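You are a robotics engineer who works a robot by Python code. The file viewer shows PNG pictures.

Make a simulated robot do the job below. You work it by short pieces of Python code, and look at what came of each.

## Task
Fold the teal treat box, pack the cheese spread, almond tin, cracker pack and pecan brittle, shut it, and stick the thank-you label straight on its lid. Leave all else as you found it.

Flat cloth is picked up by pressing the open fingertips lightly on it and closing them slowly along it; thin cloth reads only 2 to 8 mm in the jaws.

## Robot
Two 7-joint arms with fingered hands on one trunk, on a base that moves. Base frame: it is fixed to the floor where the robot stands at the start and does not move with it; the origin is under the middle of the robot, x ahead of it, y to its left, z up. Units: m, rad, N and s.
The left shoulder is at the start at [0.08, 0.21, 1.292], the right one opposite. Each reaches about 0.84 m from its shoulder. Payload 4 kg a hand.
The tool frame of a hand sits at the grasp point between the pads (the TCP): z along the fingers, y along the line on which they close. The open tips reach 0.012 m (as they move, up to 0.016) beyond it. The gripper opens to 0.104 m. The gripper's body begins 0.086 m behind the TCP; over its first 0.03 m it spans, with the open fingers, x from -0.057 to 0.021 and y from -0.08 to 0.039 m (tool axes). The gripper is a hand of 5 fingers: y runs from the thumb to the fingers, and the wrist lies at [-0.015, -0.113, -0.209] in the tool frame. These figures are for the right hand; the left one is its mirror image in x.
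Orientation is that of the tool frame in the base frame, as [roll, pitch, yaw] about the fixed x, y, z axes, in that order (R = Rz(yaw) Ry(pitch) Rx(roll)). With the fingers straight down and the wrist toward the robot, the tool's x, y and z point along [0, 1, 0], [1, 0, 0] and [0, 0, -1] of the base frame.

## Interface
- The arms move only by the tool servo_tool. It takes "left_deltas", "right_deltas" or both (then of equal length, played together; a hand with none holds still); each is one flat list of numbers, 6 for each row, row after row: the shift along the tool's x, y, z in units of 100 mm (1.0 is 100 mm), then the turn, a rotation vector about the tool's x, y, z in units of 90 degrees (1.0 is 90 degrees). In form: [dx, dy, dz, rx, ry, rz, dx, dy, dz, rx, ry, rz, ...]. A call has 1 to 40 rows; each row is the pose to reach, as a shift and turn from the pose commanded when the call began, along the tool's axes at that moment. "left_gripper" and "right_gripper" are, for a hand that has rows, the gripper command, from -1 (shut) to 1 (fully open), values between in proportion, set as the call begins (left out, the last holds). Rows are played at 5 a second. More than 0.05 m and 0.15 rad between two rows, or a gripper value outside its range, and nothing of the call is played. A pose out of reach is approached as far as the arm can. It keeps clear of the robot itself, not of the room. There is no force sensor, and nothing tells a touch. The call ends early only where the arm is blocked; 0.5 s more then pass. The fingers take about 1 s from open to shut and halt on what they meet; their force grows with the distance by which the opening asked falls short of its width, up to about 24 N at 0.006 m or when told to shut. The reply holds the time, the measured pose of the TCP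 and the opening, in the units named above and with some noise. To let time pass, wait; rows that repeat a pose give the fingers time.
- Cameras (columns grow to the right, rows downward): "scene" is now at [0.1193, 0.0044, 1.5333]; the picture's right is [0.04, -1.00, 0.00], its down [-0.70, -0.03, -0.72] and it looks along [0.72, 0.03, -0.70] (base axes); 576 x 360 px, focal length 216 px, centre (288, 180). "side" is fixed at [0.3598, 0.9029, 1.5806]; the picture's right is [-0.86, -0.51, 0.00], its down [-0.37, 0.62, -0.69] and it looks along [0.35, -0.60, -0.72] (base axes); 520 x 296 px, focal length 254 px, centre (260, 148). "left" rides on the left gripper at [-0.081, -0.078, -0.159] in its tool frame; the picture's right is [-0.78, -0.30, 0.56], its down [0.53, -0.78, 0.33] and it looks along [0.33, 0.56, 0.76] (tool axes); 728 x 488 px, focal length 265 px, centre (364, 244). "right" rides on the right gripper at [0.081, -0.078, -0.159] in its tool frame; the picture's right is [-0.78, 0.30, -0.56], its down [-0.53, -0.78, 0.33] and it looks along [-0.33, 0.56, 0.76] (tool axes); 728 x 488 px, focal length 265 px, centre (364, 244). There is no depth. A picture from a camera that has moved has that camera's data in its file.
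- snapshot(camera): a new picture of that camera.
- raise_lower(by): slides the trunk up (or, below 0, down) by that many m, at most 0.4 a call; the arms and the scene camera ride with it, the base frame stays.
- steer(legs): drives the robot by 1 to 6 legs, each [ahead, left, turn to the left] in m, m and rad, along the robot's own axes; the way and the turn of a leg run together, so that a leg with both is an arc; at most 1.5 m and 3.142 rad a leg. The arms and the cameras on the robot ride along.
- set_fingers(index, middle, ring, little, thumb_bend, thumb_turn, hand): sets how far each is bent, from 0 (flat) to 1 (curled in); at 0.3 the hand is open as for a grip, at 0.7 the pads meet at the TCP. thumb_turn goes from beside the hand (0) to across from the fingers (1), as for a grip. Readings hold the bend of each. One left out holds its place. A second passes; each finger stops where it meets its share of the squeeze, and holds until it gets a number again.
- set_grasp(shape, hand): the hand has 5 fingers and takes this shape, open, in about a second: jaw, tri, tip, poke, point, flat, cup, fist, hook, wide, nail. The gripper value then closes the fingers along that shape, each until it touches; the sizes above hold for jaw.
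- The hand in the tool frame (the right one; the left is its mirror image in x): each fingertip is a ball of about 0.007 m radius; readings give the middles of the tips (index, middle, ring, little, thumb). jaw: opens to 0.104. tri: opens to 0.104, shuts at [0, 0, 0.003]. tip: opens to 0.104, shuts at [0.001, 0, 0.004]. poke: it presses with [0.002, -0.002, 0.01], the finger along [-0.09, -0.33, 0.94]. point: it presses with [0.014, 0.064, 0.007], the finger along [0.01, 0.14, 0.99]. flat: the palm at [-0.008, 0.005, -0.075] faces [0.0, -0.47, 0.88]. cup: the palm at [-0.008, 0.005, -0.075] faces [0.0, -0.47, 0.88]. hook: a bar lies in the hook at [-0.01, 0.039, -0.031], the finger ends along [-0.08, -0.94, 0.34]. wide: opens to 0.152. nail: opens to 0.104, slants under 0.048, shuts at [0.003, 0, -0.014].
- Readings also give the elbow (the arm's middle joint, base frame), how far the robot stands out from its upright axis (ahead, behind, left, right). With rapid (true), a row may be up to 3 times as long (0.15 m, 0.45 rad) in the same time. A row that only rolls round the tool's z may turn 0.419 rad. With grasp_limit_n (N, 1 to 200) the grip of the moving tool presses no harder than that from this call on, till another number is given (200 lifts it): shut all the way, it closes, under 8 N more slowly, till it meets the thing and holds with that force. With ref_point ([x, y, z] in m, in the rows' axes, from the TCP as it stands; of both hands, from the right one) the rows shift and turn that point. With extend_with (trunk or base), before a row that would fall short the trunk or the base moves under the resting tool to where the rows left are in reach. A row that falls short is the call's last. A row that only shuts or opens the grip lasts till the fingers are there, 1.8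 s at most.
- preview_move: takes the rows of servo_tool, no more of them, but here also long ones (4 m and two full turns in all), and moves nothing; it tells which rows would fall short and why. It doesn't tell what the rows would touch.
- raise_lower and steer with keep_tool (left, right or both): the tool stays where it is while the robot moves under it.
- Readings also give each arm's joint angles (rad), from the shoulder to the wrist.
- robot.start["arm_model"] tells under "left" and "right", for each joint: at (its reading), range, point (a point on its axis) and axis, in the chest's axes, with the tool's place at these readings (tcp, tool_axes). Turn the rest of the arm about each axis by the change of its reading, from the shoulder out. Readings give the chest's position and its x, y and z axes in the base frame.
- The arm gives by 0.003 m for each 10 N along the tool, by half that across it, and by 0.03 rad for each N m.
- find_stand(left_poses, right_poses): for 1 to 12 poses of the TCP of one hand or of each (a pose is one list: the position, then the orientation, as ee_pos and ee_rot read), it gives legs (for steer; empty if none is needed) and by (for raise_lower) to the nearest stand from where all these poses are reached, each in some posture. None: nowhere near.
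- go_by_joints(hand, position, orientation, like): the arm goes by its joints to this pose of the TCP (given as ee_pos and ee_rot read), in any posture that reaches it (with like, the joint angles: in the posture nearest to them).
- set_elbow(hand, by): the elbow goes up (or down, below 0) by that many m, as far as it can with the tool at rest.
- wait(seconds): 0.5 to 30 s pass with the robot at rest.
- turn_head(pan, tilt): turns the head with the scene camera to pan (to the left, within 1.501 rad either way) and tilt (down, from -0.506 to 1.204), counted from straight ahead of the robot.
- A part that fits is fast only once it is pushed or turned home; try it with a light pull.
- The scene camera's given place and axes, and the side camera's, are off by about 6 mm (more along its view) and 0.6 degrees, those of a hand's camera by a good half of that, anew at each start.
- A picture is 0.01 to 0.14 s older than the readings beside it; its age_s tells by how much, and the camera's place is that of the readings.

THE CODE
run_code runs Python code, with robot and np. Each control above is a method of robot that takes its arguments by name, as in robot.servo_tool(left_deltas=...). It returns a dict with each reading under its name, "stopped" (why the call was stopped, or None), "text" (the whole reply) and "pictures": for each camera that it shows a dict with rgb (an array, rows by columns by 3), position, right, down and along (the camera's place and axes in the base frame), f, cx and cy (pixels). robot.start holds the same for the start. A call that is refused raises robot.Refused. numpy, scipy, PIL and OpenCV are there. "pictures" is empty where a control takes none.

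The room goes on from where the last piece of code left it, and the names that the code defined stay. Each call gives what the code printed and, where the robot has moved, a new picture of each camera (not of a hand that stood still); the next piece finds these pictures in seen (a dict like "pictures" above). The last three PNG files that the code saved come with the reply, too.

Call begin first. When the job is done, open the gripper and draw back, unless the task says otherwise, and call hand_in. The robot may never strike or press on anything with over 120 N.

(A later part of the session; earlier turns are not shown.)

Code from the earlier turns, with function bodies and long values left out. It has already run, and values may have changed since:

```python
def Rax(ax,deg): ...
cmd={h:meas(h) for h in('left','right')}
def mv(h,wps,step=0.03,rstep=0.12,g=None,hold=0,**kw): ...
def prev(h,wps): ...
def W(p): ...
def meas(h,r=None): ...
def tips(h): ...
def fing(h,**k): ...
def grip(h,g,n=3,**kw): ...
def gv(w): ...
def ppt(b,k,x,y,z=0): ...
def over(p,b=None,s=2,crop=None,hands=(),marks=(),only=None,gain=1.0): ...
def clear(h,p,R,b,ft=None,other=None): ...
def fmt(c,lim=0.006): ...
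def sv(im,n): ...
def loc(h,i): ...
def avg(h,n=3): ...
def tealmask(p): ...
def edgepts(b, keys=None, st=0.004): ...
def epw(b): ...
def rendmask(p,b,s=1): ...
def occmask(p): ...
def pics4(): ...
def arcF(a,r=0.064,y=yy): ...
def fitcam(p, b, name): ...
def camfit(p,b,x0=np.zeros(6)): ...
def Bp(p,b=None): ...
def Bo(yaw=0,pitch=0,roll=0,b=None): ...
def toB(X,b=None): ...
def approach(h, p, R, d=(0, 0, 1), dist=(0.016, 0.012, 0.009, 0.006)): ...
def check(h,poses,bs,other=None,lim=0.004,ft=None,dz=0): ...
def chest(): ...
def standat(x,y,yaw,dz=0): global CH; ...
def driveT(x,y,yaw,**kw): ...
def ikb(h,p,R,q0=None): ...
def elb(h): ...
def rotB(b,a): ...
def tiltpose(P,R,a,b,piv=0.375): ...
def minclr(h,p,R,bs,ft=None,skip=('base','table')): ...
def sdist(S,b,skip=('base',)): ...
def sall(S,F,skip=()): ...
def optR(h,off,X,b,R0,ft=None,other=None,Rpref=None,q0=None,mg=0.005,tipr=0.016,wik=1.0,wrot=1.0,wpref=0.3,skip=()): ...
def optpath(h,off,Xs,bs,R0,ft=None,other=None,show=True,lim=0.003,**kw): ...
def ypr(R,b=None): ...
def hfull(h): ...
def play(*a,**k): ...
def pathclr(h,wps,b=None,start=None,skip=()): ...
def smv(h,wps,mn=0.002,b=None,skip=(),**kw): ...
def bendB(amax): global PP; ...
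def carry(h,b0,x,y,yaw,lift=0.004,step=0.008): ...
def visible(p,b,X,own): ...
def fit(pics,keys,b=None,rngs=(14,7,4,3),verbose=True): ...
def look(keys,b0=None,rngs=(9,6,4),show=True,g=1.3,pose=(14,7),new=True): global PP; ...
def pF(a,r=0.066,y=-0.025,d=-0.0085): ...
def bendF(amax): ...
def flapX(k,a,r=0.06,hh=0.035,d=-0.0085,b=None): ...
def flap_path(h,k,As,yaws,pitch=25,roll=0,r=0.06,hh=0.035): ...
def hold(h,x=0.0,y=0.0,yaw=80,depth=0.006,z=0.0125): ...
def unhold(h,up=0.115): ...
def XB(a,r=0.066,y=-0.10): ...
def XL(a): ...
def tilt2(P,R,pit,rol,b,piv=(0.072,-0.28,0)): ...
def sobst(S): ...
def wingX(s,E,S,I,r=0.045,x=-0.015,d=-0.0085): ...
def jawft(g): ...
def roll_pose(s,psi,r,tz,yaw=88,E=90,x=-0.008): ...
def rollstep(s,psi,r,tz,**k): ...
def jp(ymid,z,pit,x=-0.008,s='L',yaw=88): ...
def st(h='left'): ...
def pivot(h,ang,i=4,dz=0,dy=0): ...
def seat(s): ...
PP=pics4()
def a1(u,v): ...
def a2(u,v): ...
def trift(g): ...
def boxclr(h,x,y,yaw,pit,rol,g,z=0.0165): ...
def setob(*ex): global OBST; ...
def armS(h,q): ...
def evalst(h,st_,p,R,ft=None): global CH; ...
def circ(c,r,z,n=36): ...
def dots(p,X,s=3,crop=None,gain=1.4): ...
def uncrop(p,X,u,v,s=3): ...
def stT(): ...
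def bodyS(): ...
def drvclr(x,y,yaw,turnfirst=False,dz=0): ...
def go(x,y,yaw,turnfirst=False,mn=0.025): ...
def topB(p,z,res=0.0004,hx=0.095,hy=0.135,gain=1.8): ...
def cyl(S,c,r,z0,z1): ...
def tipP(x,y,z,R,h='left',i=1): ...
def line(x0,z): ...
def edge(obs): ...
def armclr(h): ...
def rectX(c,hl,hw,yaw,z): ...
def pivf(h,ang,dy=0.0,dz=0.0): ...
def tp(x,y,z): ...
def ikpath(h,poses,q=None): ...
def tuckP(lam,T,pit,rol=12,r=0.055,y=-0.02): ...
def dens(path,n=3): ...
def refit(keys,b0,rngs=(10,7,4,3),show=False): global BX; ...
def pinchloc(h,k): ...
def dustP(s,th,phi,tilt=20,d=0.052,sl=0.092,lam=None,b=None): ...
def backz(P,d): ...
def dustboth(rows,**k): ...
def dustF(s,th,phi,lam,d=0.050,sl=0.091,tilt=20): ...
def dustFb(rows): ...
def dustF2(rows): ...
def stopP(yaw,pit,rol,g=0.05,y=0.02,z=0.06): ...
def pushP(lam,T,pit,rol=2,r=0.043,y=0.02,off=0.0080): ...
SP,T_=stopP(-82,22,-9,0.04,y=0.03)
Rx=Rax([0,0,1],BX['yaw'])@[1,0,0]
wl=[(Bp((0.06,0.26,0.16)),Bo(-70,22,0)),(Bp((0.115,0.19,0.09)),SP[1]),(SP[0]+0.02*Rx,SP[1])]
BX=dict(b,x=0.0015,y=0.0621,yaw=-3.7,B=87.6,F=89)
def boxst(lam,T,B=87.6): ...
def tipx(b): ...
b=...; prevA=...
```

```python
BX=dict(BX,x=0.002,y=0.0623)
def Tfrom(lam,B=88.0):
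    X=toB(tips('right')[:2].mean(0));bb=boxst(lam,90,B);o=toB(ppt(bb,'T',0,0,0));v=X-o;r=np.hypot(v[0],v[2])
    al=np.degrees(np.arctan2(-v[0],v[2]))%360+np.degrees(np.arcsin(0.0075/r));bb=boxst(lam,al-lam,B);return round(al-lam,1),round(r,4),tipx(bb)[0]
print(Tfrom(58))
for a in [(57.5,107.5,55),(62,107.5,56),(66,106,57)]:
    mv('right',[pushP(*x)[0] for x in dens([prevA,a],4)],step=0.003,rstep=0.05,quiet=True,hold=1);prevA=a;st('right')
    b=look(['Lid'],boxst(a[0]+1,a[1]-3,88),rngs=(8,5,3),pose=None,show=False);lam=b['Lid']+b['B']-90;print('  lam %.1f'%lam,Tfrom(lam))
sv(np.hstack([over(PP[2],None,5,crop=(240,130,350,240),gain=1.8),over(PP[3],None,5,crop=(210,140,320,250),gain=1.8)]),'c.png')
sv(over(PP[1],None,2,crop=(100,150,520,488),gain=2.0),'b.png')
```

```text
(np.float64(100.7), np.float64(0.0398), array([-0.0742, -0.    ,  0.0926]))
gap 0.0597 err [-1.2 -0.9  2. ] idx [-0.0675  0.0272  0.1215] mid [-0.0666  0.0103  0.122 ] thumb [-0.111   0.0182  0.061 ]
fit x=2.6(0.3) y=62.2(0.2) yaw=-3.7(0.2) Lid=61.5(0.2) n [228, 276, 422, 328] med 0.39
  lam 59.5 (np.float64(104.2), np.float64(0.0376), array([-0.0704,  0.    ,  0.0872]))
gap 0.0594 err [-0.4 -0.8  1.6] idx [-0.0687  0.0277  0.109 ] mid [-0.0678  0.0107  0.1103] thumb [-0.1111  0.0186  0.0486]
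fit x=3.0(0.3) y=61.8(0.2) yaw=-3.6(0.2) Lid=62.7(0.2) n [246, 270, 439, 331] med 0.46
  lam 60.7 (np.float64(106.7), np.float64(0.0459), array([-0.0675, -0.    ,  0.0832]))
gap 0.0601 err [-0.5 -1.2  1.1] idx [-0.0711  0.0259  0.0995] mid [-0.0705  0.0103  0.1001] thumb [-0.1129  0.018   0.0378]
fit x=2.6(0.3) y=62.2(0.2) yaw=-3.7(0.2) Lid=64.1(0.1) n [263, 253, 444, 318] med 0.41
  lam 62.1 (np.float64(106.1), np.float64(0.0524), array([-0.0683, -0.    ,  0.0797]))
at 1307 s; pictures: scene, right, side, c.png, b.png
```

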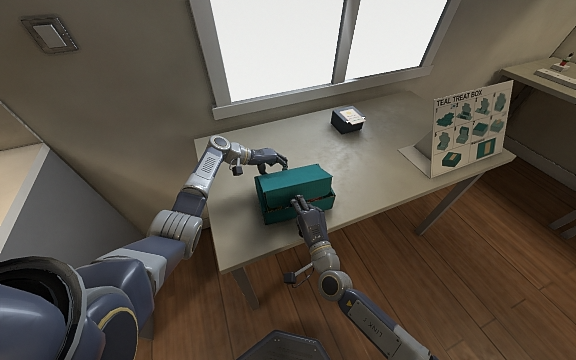

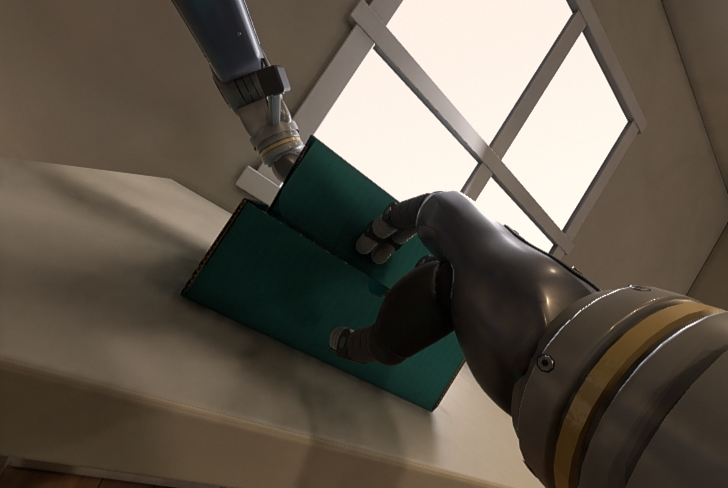

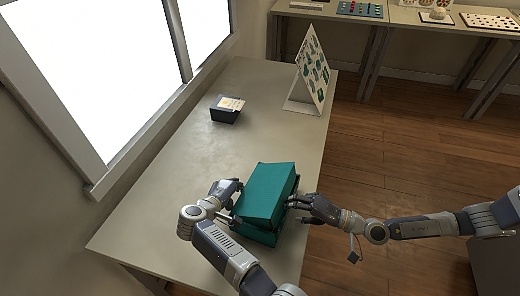

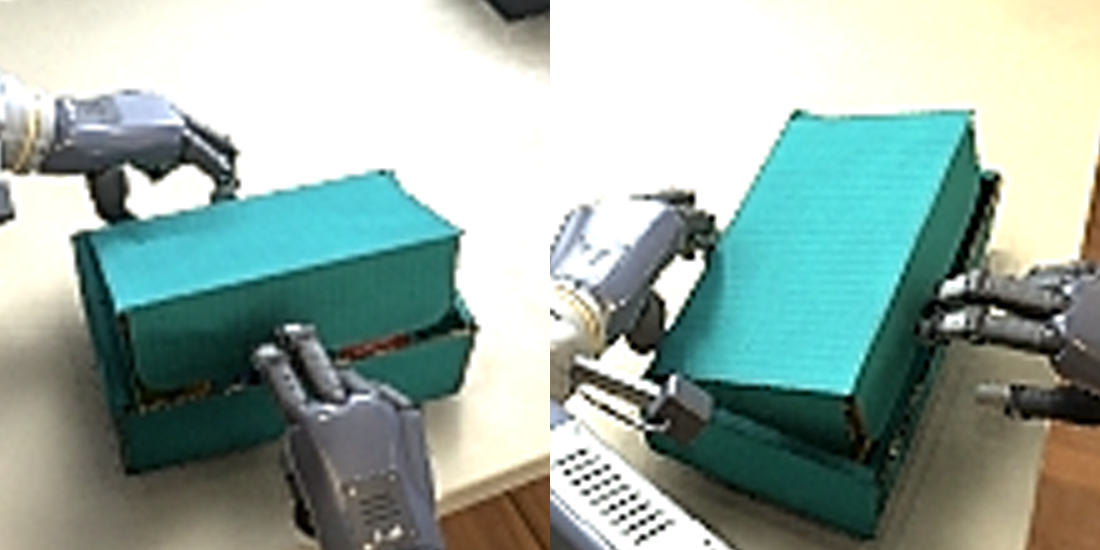

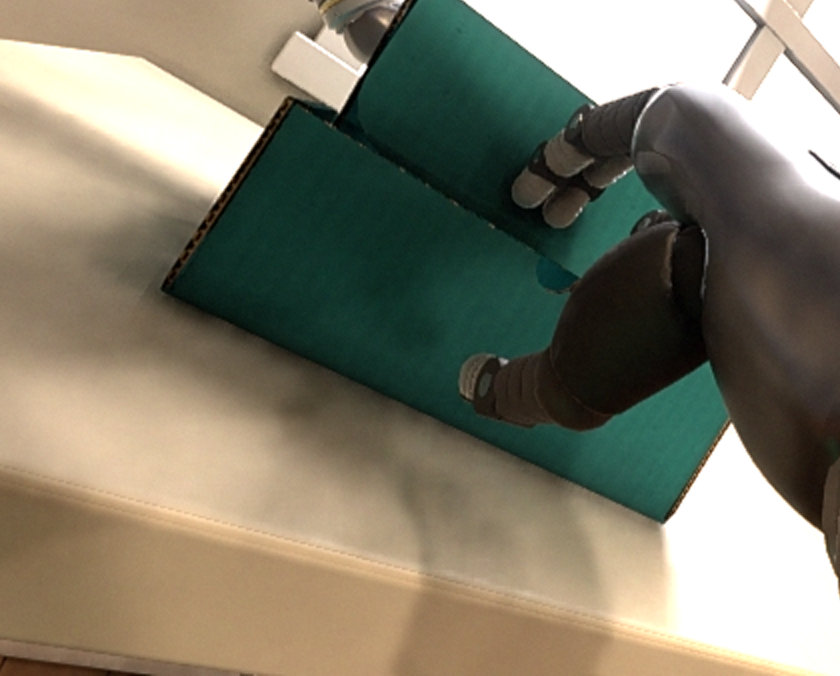

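```python
BX=dict(BX,x=0.0025,y=0.0621,yaw=-3.7)
rev=[(62,106,57),(56,101,54),(49,93,50),(41,84,45),(33,74,40),(26,64,36)]
mv('right',[pushP(*x,r=0.052)[0] for x in dens(rev,4)],step=0.004,rstep=0.05,quiet=True,hold=1);st('right')
p,R=cmd['right'];mv('right',[(p+[-0.01,0,0.035],R)],step=0.008,quiet=True,hold=1)
b=look(['Lid','T','B','DL','DR'],boxst(28,70),rngs=(14,9,6,4),pose=None);print(b['Lid']+b['B']-90)
def nutP(lam,T,pit,r=0.035,y=0.015,g=0.036,rol=2):
    bb=boxst(lam,T,88);X=ppt(bb,'T',r,y,-0.0085);R=Bo(0,pit,rol)
    return (X-R@trift(g)[4],R),bb
path4=[(28,70,14),(35,80,17),(43,87,21),(51,95,25),(57,103,29),(63,104,33),(70,100,36)]
for a in path4:
    P_,bb=nutP(*a);print(a,toB(P_[0]).round(3),fmt(clear('right',*P_,bb,ft=trift(0.036),other=hfull('left')),0.011))
prev('right',[nutP(*a)[0] for a in path4])
```

```text
gap 0.0599 err [-0.3 -0.  -0.9] idx [-0.0382  0.029   0.2208] mid [-0.037   0.0116  0.2198] thumb [-0.0995  0.02    0.1776]
fit x=1.6(0.3) y=62.6(0.2) yaw=-3.5(0.2) Lid=47.5(0.6) T=113.0(10.5) B=87.9(0.3) DL=118.7(19.3) DR=85.9(30.0) n [216, 343, 174, 313] med 0.39
45.37881368311878
(28, 70, 14) [-0.002  0.014  0.223] T/thumb3:-0
(35, 80, 17) [-0.018  0.014  0.204] T/thumb3:-0 Lid/middle3:6 Lid/index3:7 T/middle3:7 T/index3:7
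(43, 87, 21) [-0.031  0.014  0.184] T/thumb3:-0 Lid/middle3:4 Lid/index3:4 T/index3:8 T/middle3:8
(51, 95, 25) [-0.041  0.014  0.162] T/thumb3:-0 Lid/middle3:1 Lid/index3:1
(57, 103, 29) [-0.044  0.014  0.145] Lid/middle3:-0 T/thumb3:-0 Lid/index3:0
(63, 104, 33) [-0.049  0.014  0.131] Lid/middle3:-1 Lid/index3:-1 T/thumb3:-0
(70, 100, 36) [-0.056  0.014  0.114] Lid/middle3:-3 Lid/index3:-3 T/thumb3:-0 F/thumb3:10
every row is in reach
right fingertips at the last pose, as now bent (base frame): [[0.552, 0.523, 0.933], [0.555, 0.505, 0.933], [0.488, 0.478, 0.954], [0.485, 0.466, 0.959], [0.493, 0.506, 0.89]]
at 1319 s; pictures: scene, right, side, b.png
```

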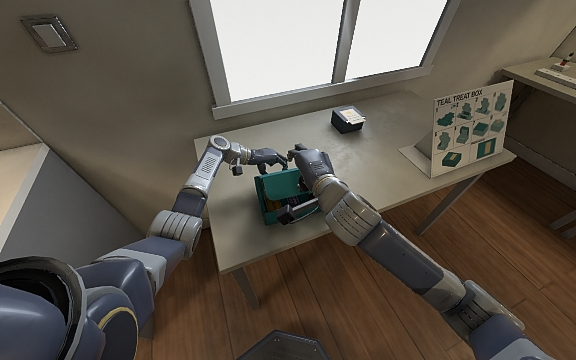

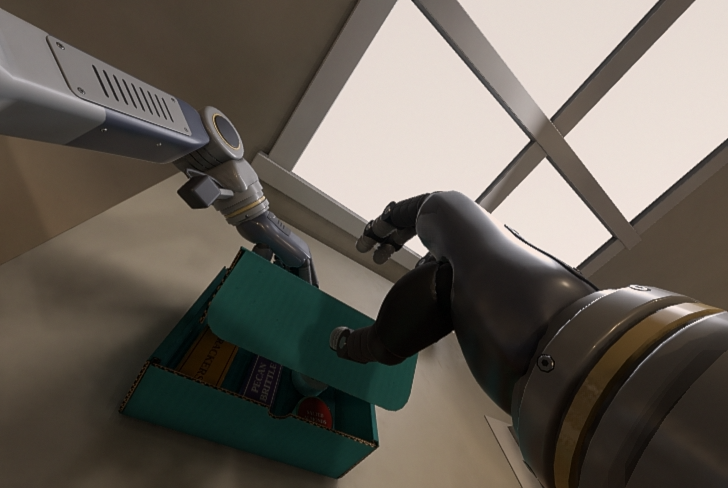

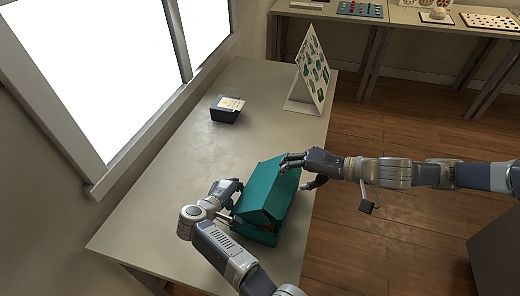

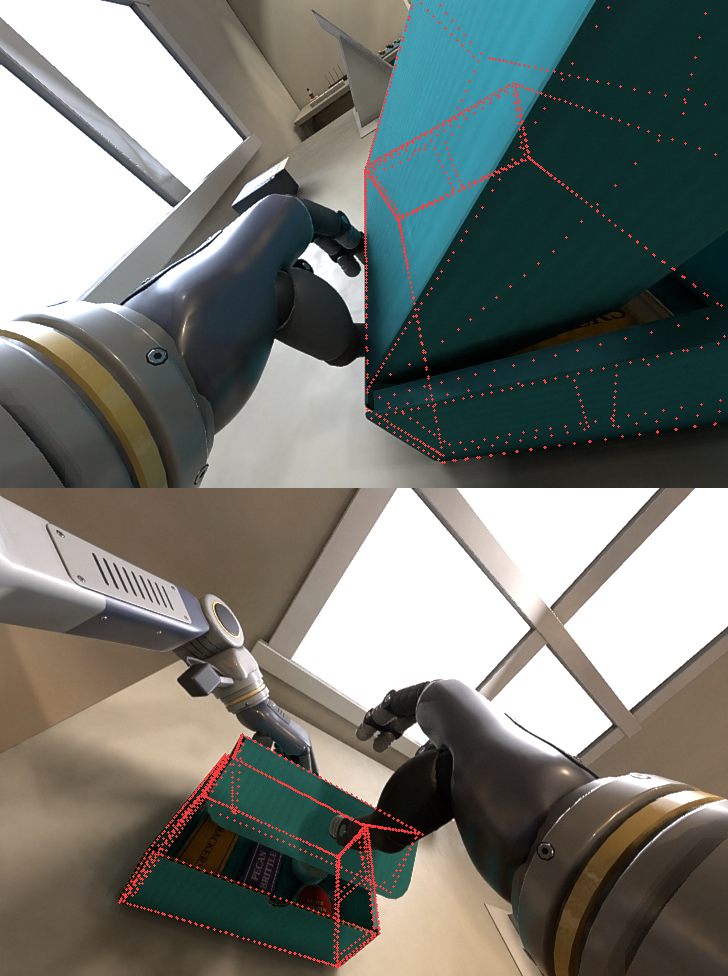

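```python
b=look(['Lid','T'],dict(boxst(45,75,88),DL=95,DR=87),rngs=(12,8,5,3),pose=None,new=False);print(b['Lid']+b['B']-90)
sv(np.hstack([over(PP[2],b,5,crop=(240,130,350,240),gain=1.8,only=['T','Lid']),over(PP[3],b,5,crop=(210,140,320,250),gain=1.8,only=['T','Lid'])]),'c.png')
```

```text
fit x=1.6(0.2) y=62.6(0.2) yaw=-3.5(0.2) Lid=47.6(0.3) T=83.4(2.1) n [217, 356, 182, 311] med 0.41
45.61075237373123
at 1319 s; pictures: b.png, c.png
```

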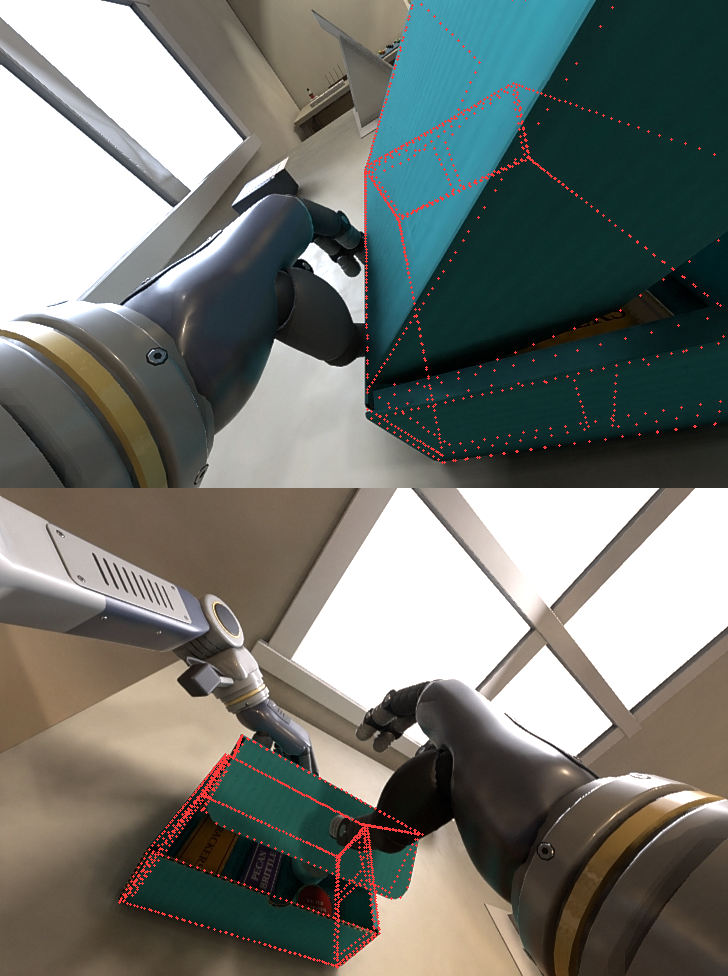

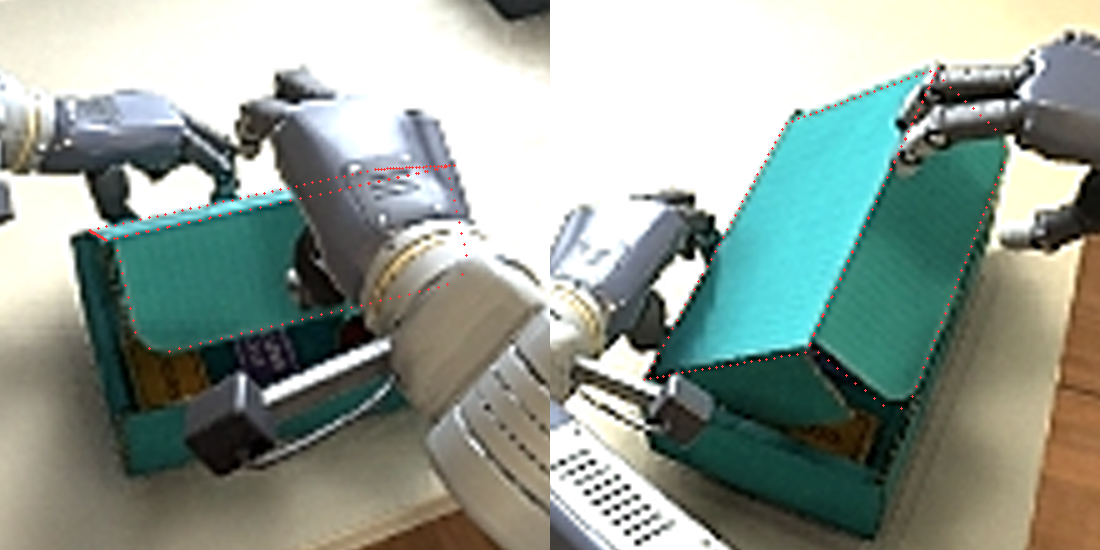

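```python
BX=dict(b,x=0.002,y=0.0624,yaw=-3.6)
def nutP(lam,T,pit,r=0.035,y=0.015,rol=2):
    bb=boxst(lam,T,88);X=ppt(bb,'T',r,y,-0.0085);R=Bo(0,pit,rol)
    return (X-R@loc('right',4),R),bb
p,R=cmd['right'];smv('right',[(p+[0.01,0,0.025],Bo(0,25,2))],step=0.012,quiet=True)
grip('right',gv(0.036),n=3,grasp_limit_n=200)
path4=[(45.6,83.4,20),(51,93,25),(56,101,29),(60,103,31),(65,102,34),(70,99,36)]
P0=nutP(*path4[0])[0]
smv('right',[(P0[0]+[-0.006,0,0.03],P0[1])],step=0.012,quiet=True)
approach('right',*P0,d=(-0.3,0,0.95),dist=(0.02,0.014,0.008))
mv('right',[P0]+[nutP(*a)[0] for a in dens(path4[:4],4)],step=0.003,rstep=0.05,quiet=True,hold=1);st('right')
def Tth(lam,B=88.0):
    X=toB(tips('right')[4]);bb=boxst(lam,90,B);o=toB(ppt(bb,'T',0,0,0));v=X-o;r=np.hypot(v[0],v[2])
    al=np.degrees(np.arctan2(-v[0],v[2]))%360+np.degrees(np.arcsin(0.008/r));bb=boxst(lam,al-lam,B);return round(al-lam,1),round(r,4),tipx(bb)[0]
b=look(['Lid','T'],boxst(60,102,88),rngs=(8,5,3),pose=None);lam=b['Lid']+b['B']-90;print('lam %.1f'%lam,Tth(lam),tipx(b))
sv(np.hstack([over(PP[2],None,5,crop=(240,130,350,240),gain=1.8),over(PP[3],None,5,crop=(210,140,320,250),gain=1.8)]),'c.png')
```

```text
right bias mm [-0.6  0.3  0. ] sd [0.4 0.3 0.6]
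gap 0.0338 err [-2.4 -0.2  1.3] idx [-0.0268  0.0245  0.149 ] mid [-0.0273  0.0056  0.1491] thumb [-0.0722  0.0145  0.1242]
fit x=2.7(0.2) y=61.9(0.2) yaw=-3.5(0.1) Lid=62.9(0.2) T=98.3(1.6) n [215, 308, 163, 253] med 0.44
lam 60.9 (np.float64(95.4), np.float64(0.0347), array([-0.0808, -0.    ,  0.0874])) (array([-0.0768, -0.0006,  0.0859]), array([-0.076 , -0.0006,  0.0787]))
at 1330 s; pictures: scene, right, side, b.png, c.png
```

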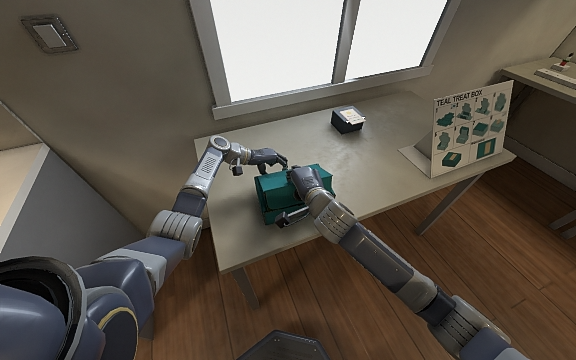

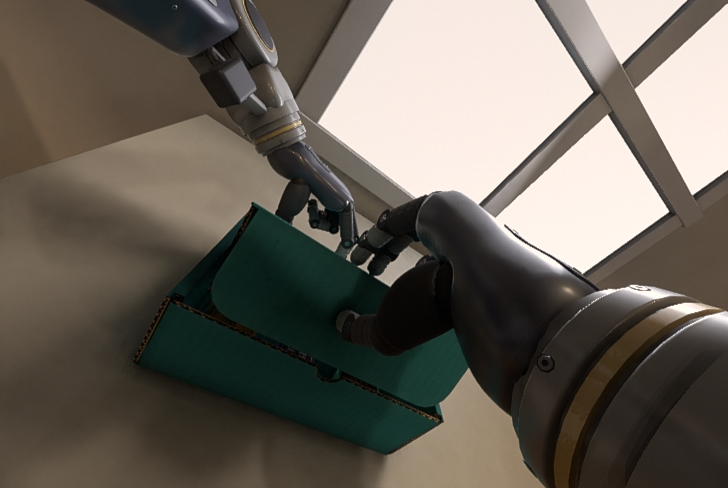

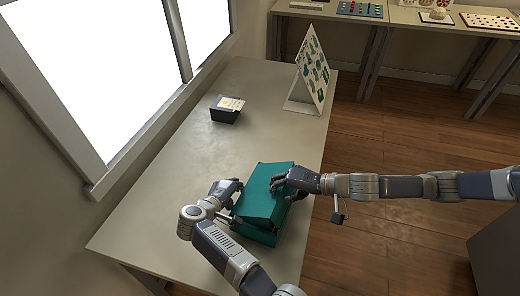

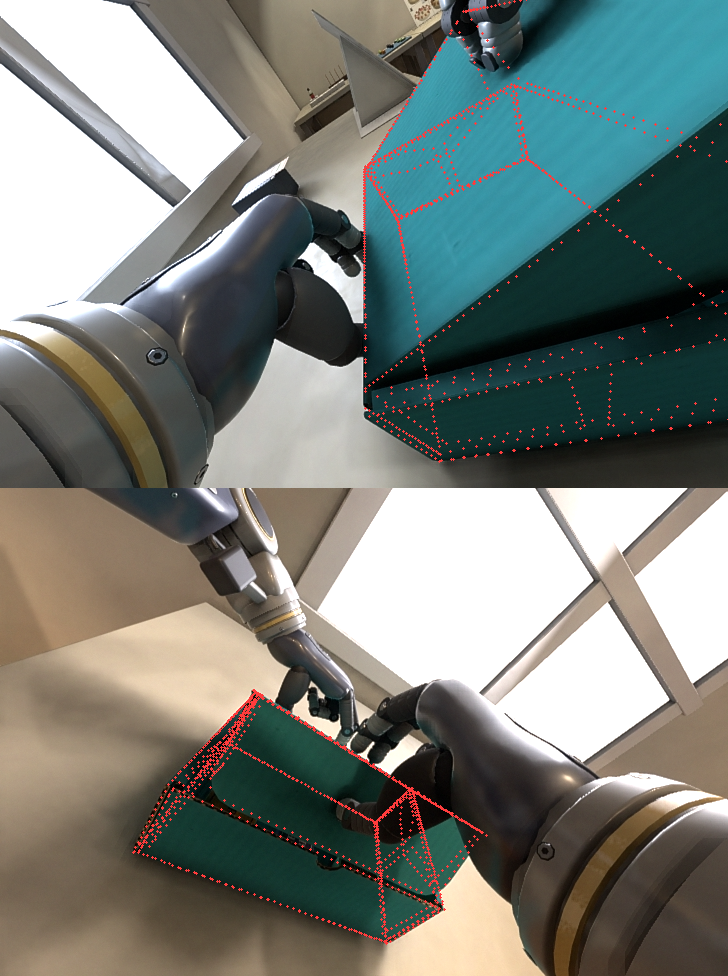

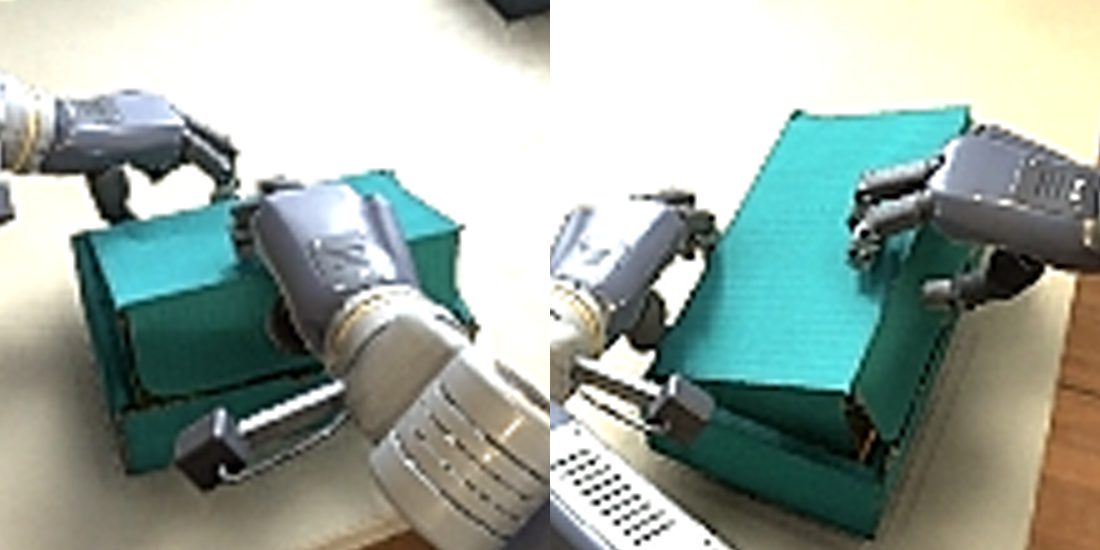

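```python
Rx=Rax([0,0,1],BX['yaw'])@[1,0,0]
p,R=cmd['right'];mv('right',[(p+0.0045*Rx,R)],step=0.0015,quiet=True,hold=2);st('right');st('left')
b=look(['Lid','T'],boxst(60.5,102,88),rngs=(6,4,3),pose=None,show=False);lam=b['Lid']+b['B']-90;print('lam %.1f'%lam,Tth(lam),tipx(b))
sv(np.hstack([over(PP[2],None,5,crop=(240,130,350,240),gain=1.8),over(PP[3],None,5,crop=(210,140,320,250),gain=1.8)]),'c.png')
sv(over(PP[1],None,2.5,crop=(120,190,500,470),gain=2.2),'b.png')
```

```text
gap 0.0366 err [-1.4  0.2  1.3] idx [-0.0213  0.025   0.1489] mid [-0.0218  0.0061  0.149 ] thumb [-0.0669  0.0167  0.1241]
gap 0.0389 err [-0.3 -0.9  0.4] idx [0.0868 0.0034 0.0602] mid [0.104  0.0054 0.0573] thumb [0.0881 0.0551 0.0394]
fit x=2.9(0.2) y=62.4(0.2) yaw=-3.6(0.1) Lid=62.3(0.2) T=102.8(1.9) n [209, 296, 179, 258] med 0.4
lam 60.3 (np.float64(104.2), np.float64(0.0335), array([-0.0705, -0.    ,  0.0852])) (array([-0.0713,  0.0001,  0.0857]), array([-0.0759,  0.0001,  0.0787]))
at 1331 s; pictures: scene, right, side, c.png, b.png
```

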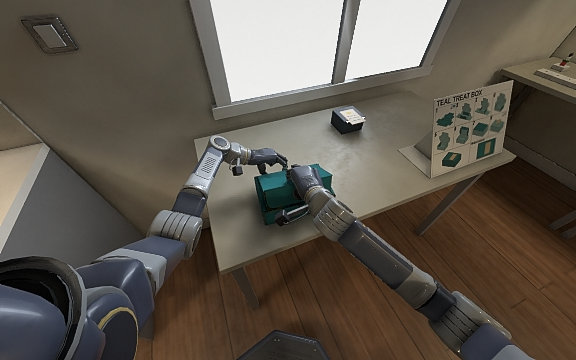

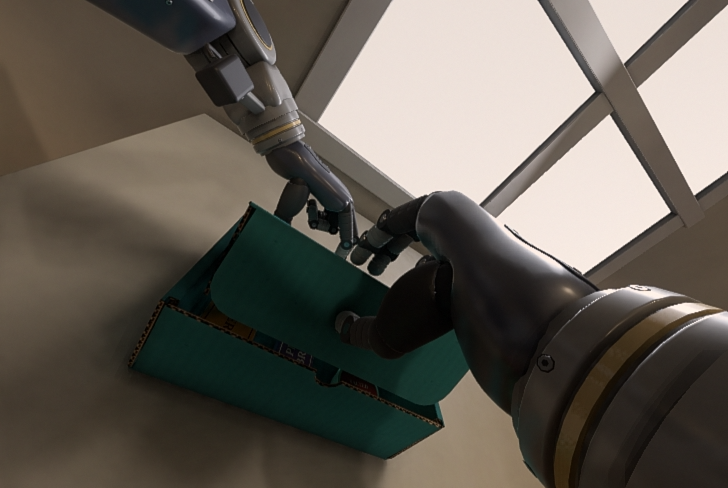

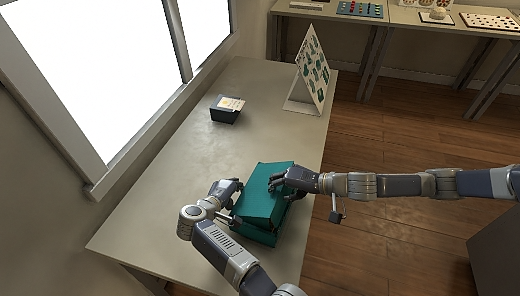

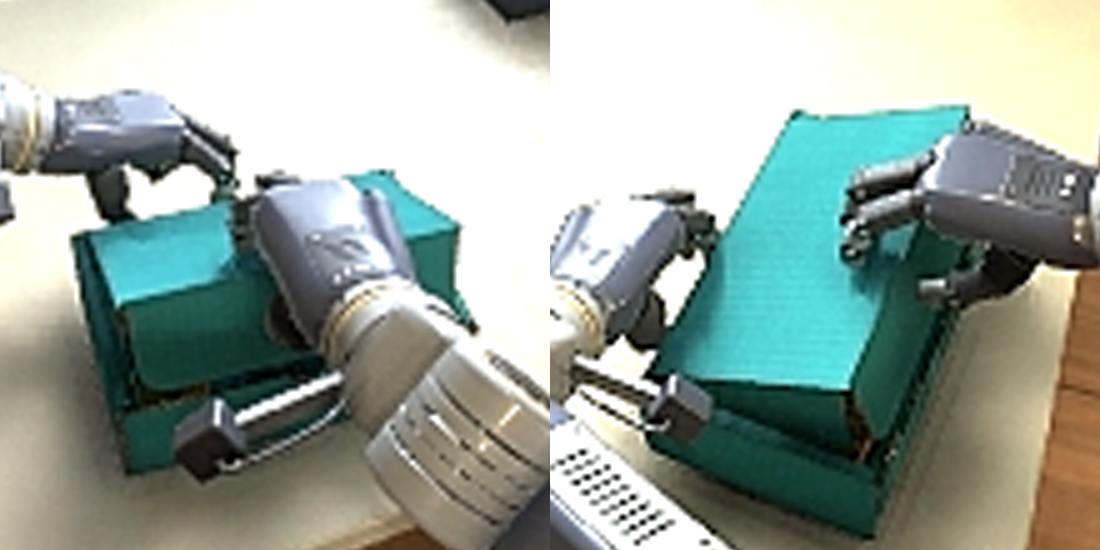

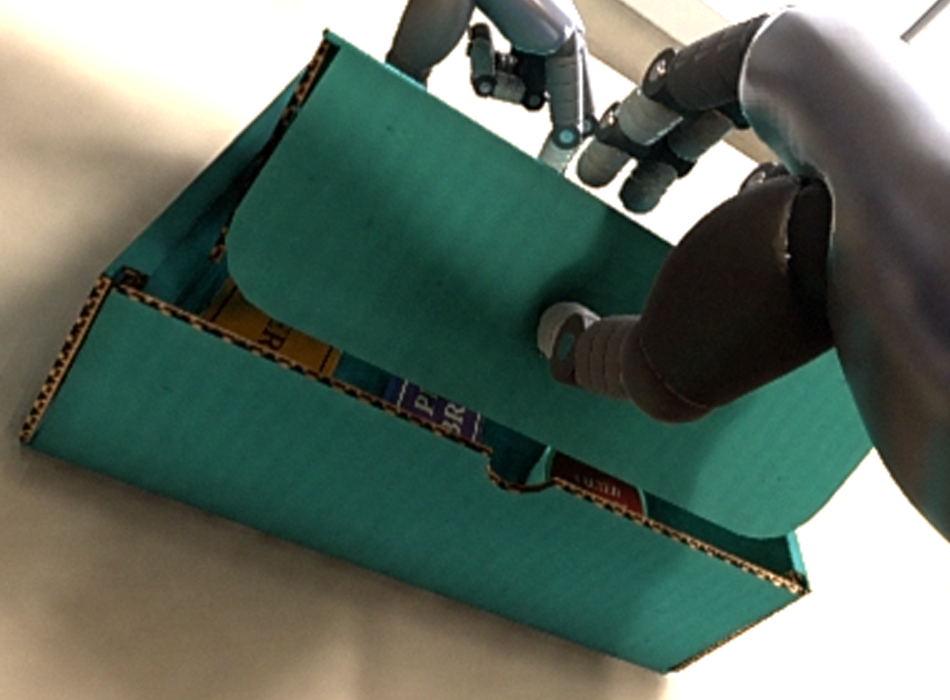

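```python
def hingeRot(P,ang,B=88.0):
    o=ppt(dict(BX,B=B),'Lid',0,0,0);ax=Rax([0,0,1],BX['yaw'])@[0,1,0];M=Rax(ax,-ang);return (o+M@(P[0]-o),M@P[1])
K=cmd['right'];print(toB(hingeRot(K,10)[0]),ypr(hingeRot(K,10)[1]))
mv('right',[hingeRot(K,a) for a in (2,4,5.5)],step=0.002,rstep=0.03,quiet=True,hold=1);st('right')
b=look(['Lid','T'],boxst(65.5,103,88),rngs=(6,4,3),pose=None,show=False);lam=b['Lid']+b['B']-90;print('lam %.1f'%lam,Tth(lam),tipx(b))
if lam>64:
    mv('right',[hingeRot(K,a) for a in (7.5,9,10.5)],step=0.002,rstep=0.03,quiet=True,hold=1);st('right')
    b=look(['Lid'],boxst(70.5,103,88),rngs=(6,4,3),pose=None,show=False);lam=b['Lid']+b['B']-90;print('lam %.1f'%lam,Tth(lam),tipx(b))
sv(over(PP[1],None,2.5,crop=(120,170,500,470),gain=2.2),'b.png')
```

```text
[-0.0524  0.0154  0.1166] [0, 41, 2]
gap 0.0347 err [-1.5 -0.8  0.7] idx [-0.0274  0.024   0.1386] mid [-0.0279  0.005   0.1387] thumb [-0.07    0.0147  0.1099]
fit x=2.7(0.2) y=62.3(0.2) yaw=-3.6(0.1) Lid=67.6(0.1) T=104.4(3.5) n [238, 319, 280, 270] med 0.38
lam 65.6 (np.float64(105.1), np.float64(0.0338), array([-0.0693, -0.    ,  0.0711])) (array([-0.0694, -0.0001,  0.0713]), array([-0.0761, -0.0001,  0.0787]))
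gap 0.0353 err [-1.  -0.4  0.2] idx [-0.0317  0.0245  0.1287] mid [-0.0321  0.0055  0.1287] thumb [-0.0718  0.0146  0.0952]
fit x=2.5(0.3) y=62.6(0.2) yaw=-3.7(0.2) Lid=72.9(0.2) n [234, 297, 381, 264] med 0.51
lam 70.9 (np.float64(105.9), np.float64(0.0344), array([-0.0669,  0.    ,  0.0573])) (array([-0.07  ,  0.0003,  0.0576]), array([-0.0762,  0.0003,  0.0787]))
at 1335 s; pictures: scene, right, left, side, b.png
```

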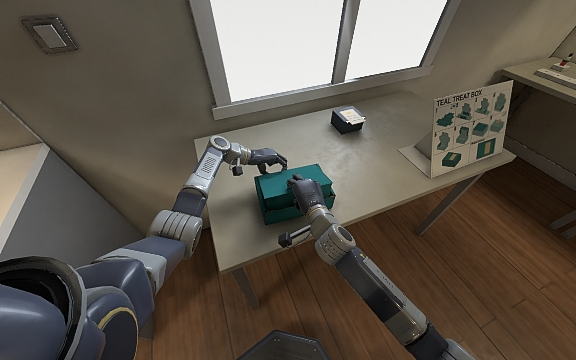

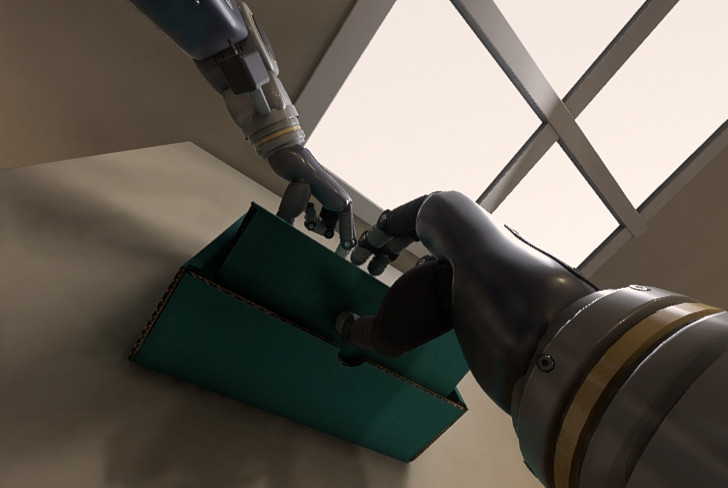

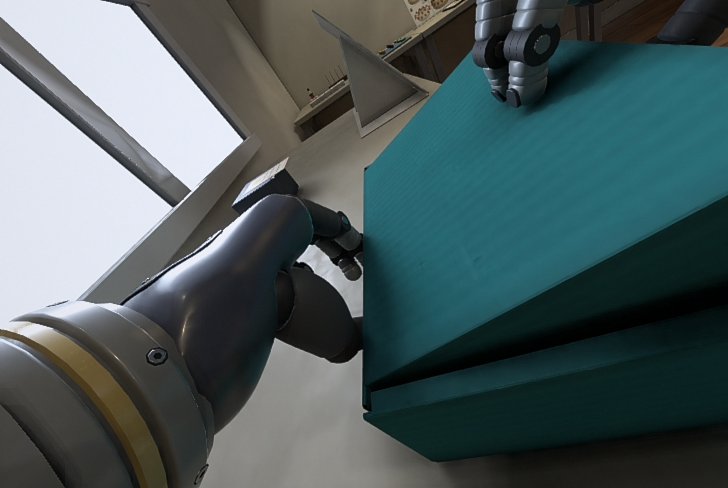

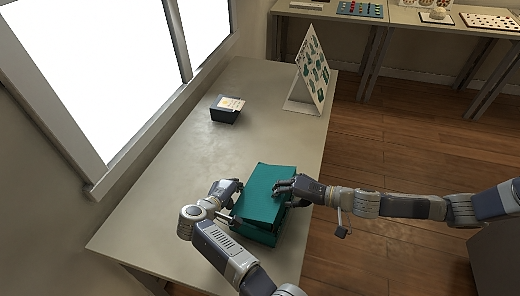

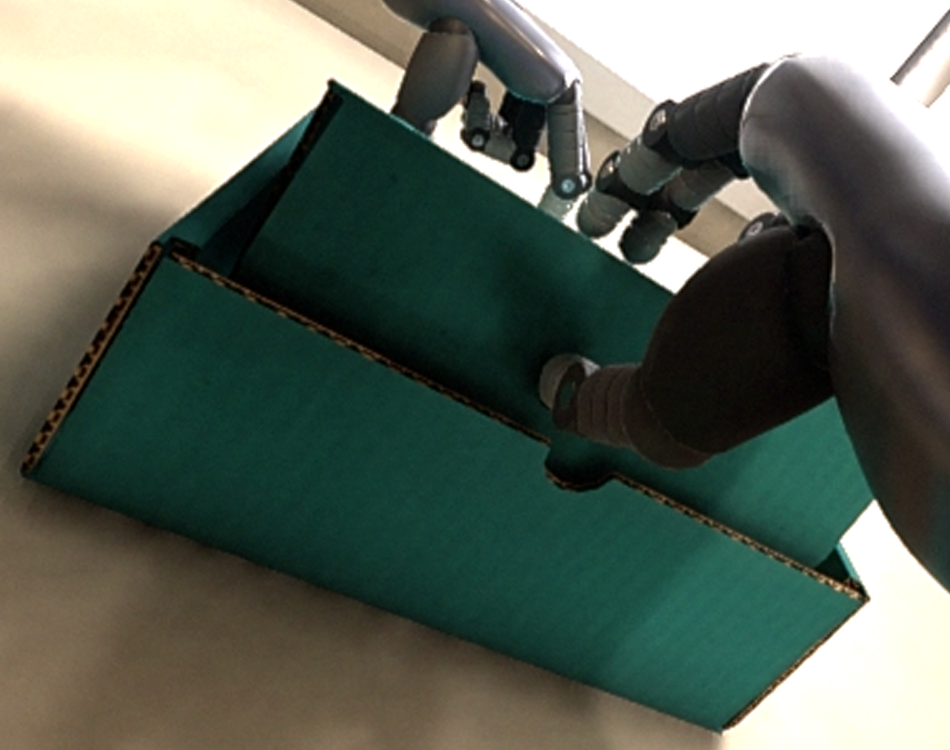

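```python
def fmid(): return (loc('right',0)+loc('right',1))/2
p,R=cmd['right'];X0=p+R@fmid()
mv('right',[(X0-Bo(0,a,2)@fmid(),Bo(0,a,2)) for a in (35,29,23,18)],step=0.003,rstep=0.05,quiet=True);st('right')
fing('right',thumb_bend=0.3);st('right')
o=ppt(dict(BX,B=88),'Lid',0,0,0);ax=Rax([0,0,1],BX['yaw'])@[0,1,0];Rl=Bo(0,18,2)
def lidP(a): return (o+Rax(ax,-a)@(X0-o)-Rl@fmid(),Rl)
print(toB(lidP(20)[0]+Rl@loc('right',4)),fmt(clear('right',*lidP(19),boxst(90,90,89)),0.01))
mv('right',[lidP(a) for a in np.arange(1,14.1,1.0)],step=0.003,quiet=True,hold=1);st('right')
b=look(['Lid','F','B'],boxst(84,93,88),rngs=(8,5,3),pose=None);lam=b['Lid']+b['B']-90;print('lam %.1f'%lam)
```

```text
gap 0.037 err [-0.5 -1.4 -1. ] idx [-0.0312  0.0234  0.1275] mid [-0.0317  0.0045  0.1276] thumb [-0.0806  0.0143  0.1133]
gap 0.0696 err [-0.6 -1.1 -0.9] idx [-0.0313  0.0238  0.1276] mid [-0.0317  0.0048  0.1277] thumb [-0.1124  0.0092  0.1052]
[-0.1221  0.0105  0.0653] Lid/index3:2 Lid/middle3:2
gap 0.0697 err [ 0.2 -0.5  0.6] idx [-0.0392  0.0244  0.101 ] mid [-0.0387  0.0068  0.102 ] thumb [-0.1203  0.0099  0.0785]
fit x=2.8(0.4) y=61.8(0.2) yaw=-3.5(0.2) Lid=85.6(0.3) F=88.7(0.5) B=88.7(0.4) n [255, 231, 215, 274] med 0.3
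lam 84.4
at 1342 s; pictures: scene, right, left, side, b.png
```

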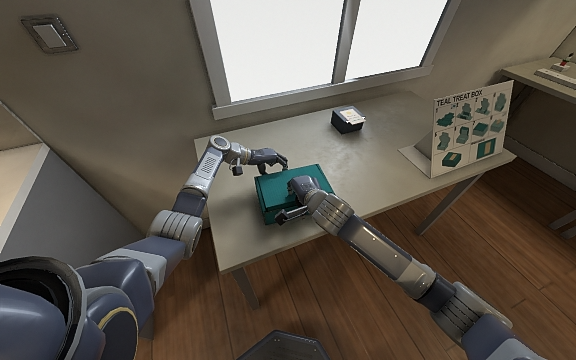

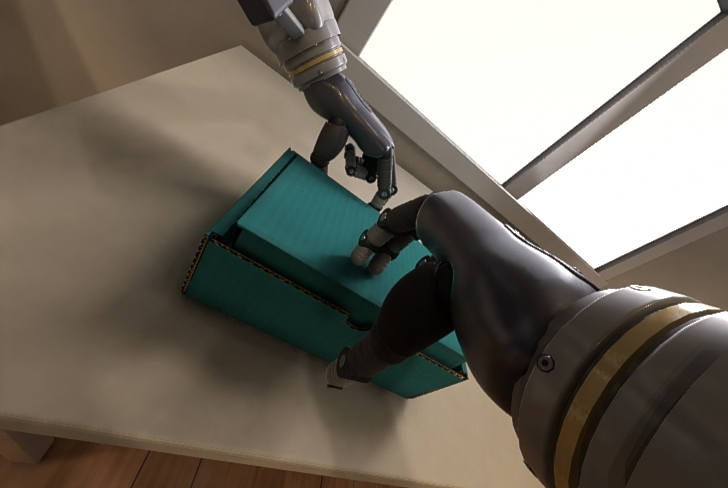

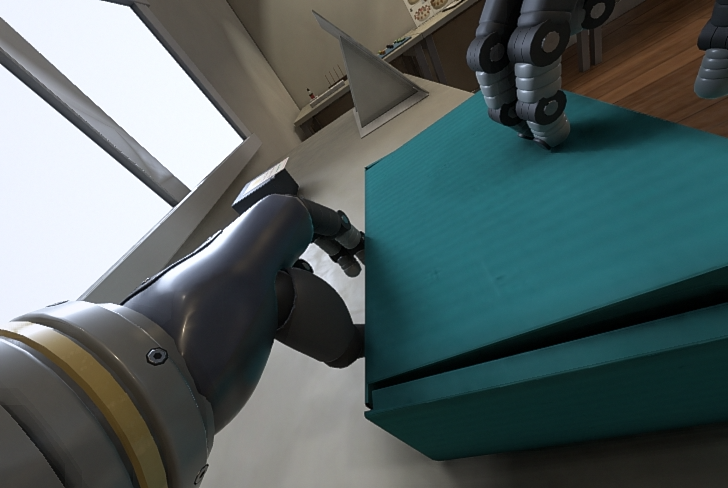

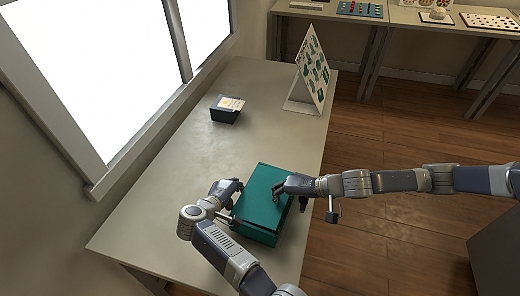

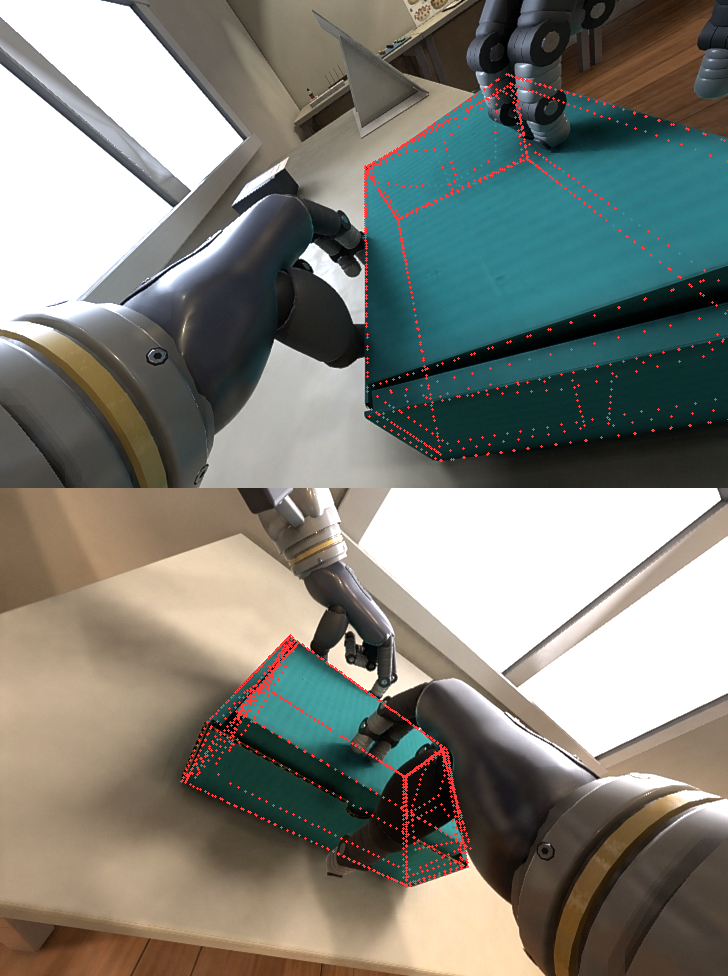

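```python
for a in (15.5,17,18.5,20,21.2,22.4):
    mv('right',[lidP(a)],step=0.002,quiet=True,hold=1);e=(meas('right')[0]-cmd['right'][0])*1000
    print(a,'tip',toB(tips('right')[:2].mean(0)).round(4),'err',e.round(1))
    if e[2]>3.0: break
b=look(['Lid','F','B'],boxst(91,90,88.5),rngs=(6,4,3),pose=None);lam=b['Lid']+b['B']-90;print('lam %.1f'%lam)
```

```text
15.5 tip [-0.0391  0.014   0.0973] err [ 0.8 -1.4 -0. ]
17 tip [-0.0408  0.0142  0.0935] err [-0.3 -1.2 -0.7]
18.5 tip [-0.0413  0.0147  0.0916] err [-0.4 -0.7  0.6]
20 tip [-0.0421  0.0146  0.0895] err [-0.9 -0.8  1.6]
21.2 tip [-0.041   0.0148  0.0868] err [ 0.4 -0.6  1.4]
22.4 tip [-0.0412  0.0151  0.0853] err [ 0.4 -0.2  2.3]
fit x=2.4(0.3) y=62.5(0.2) yaw=-3.6(0.2) Lid=90.6(30.0) F=88.2(0.5) B=88.4(0.4) n [214, 224, 229, 250] med 0.34
lam 89.0
at 1347 s; pictures: scene, right, side, b.png
```

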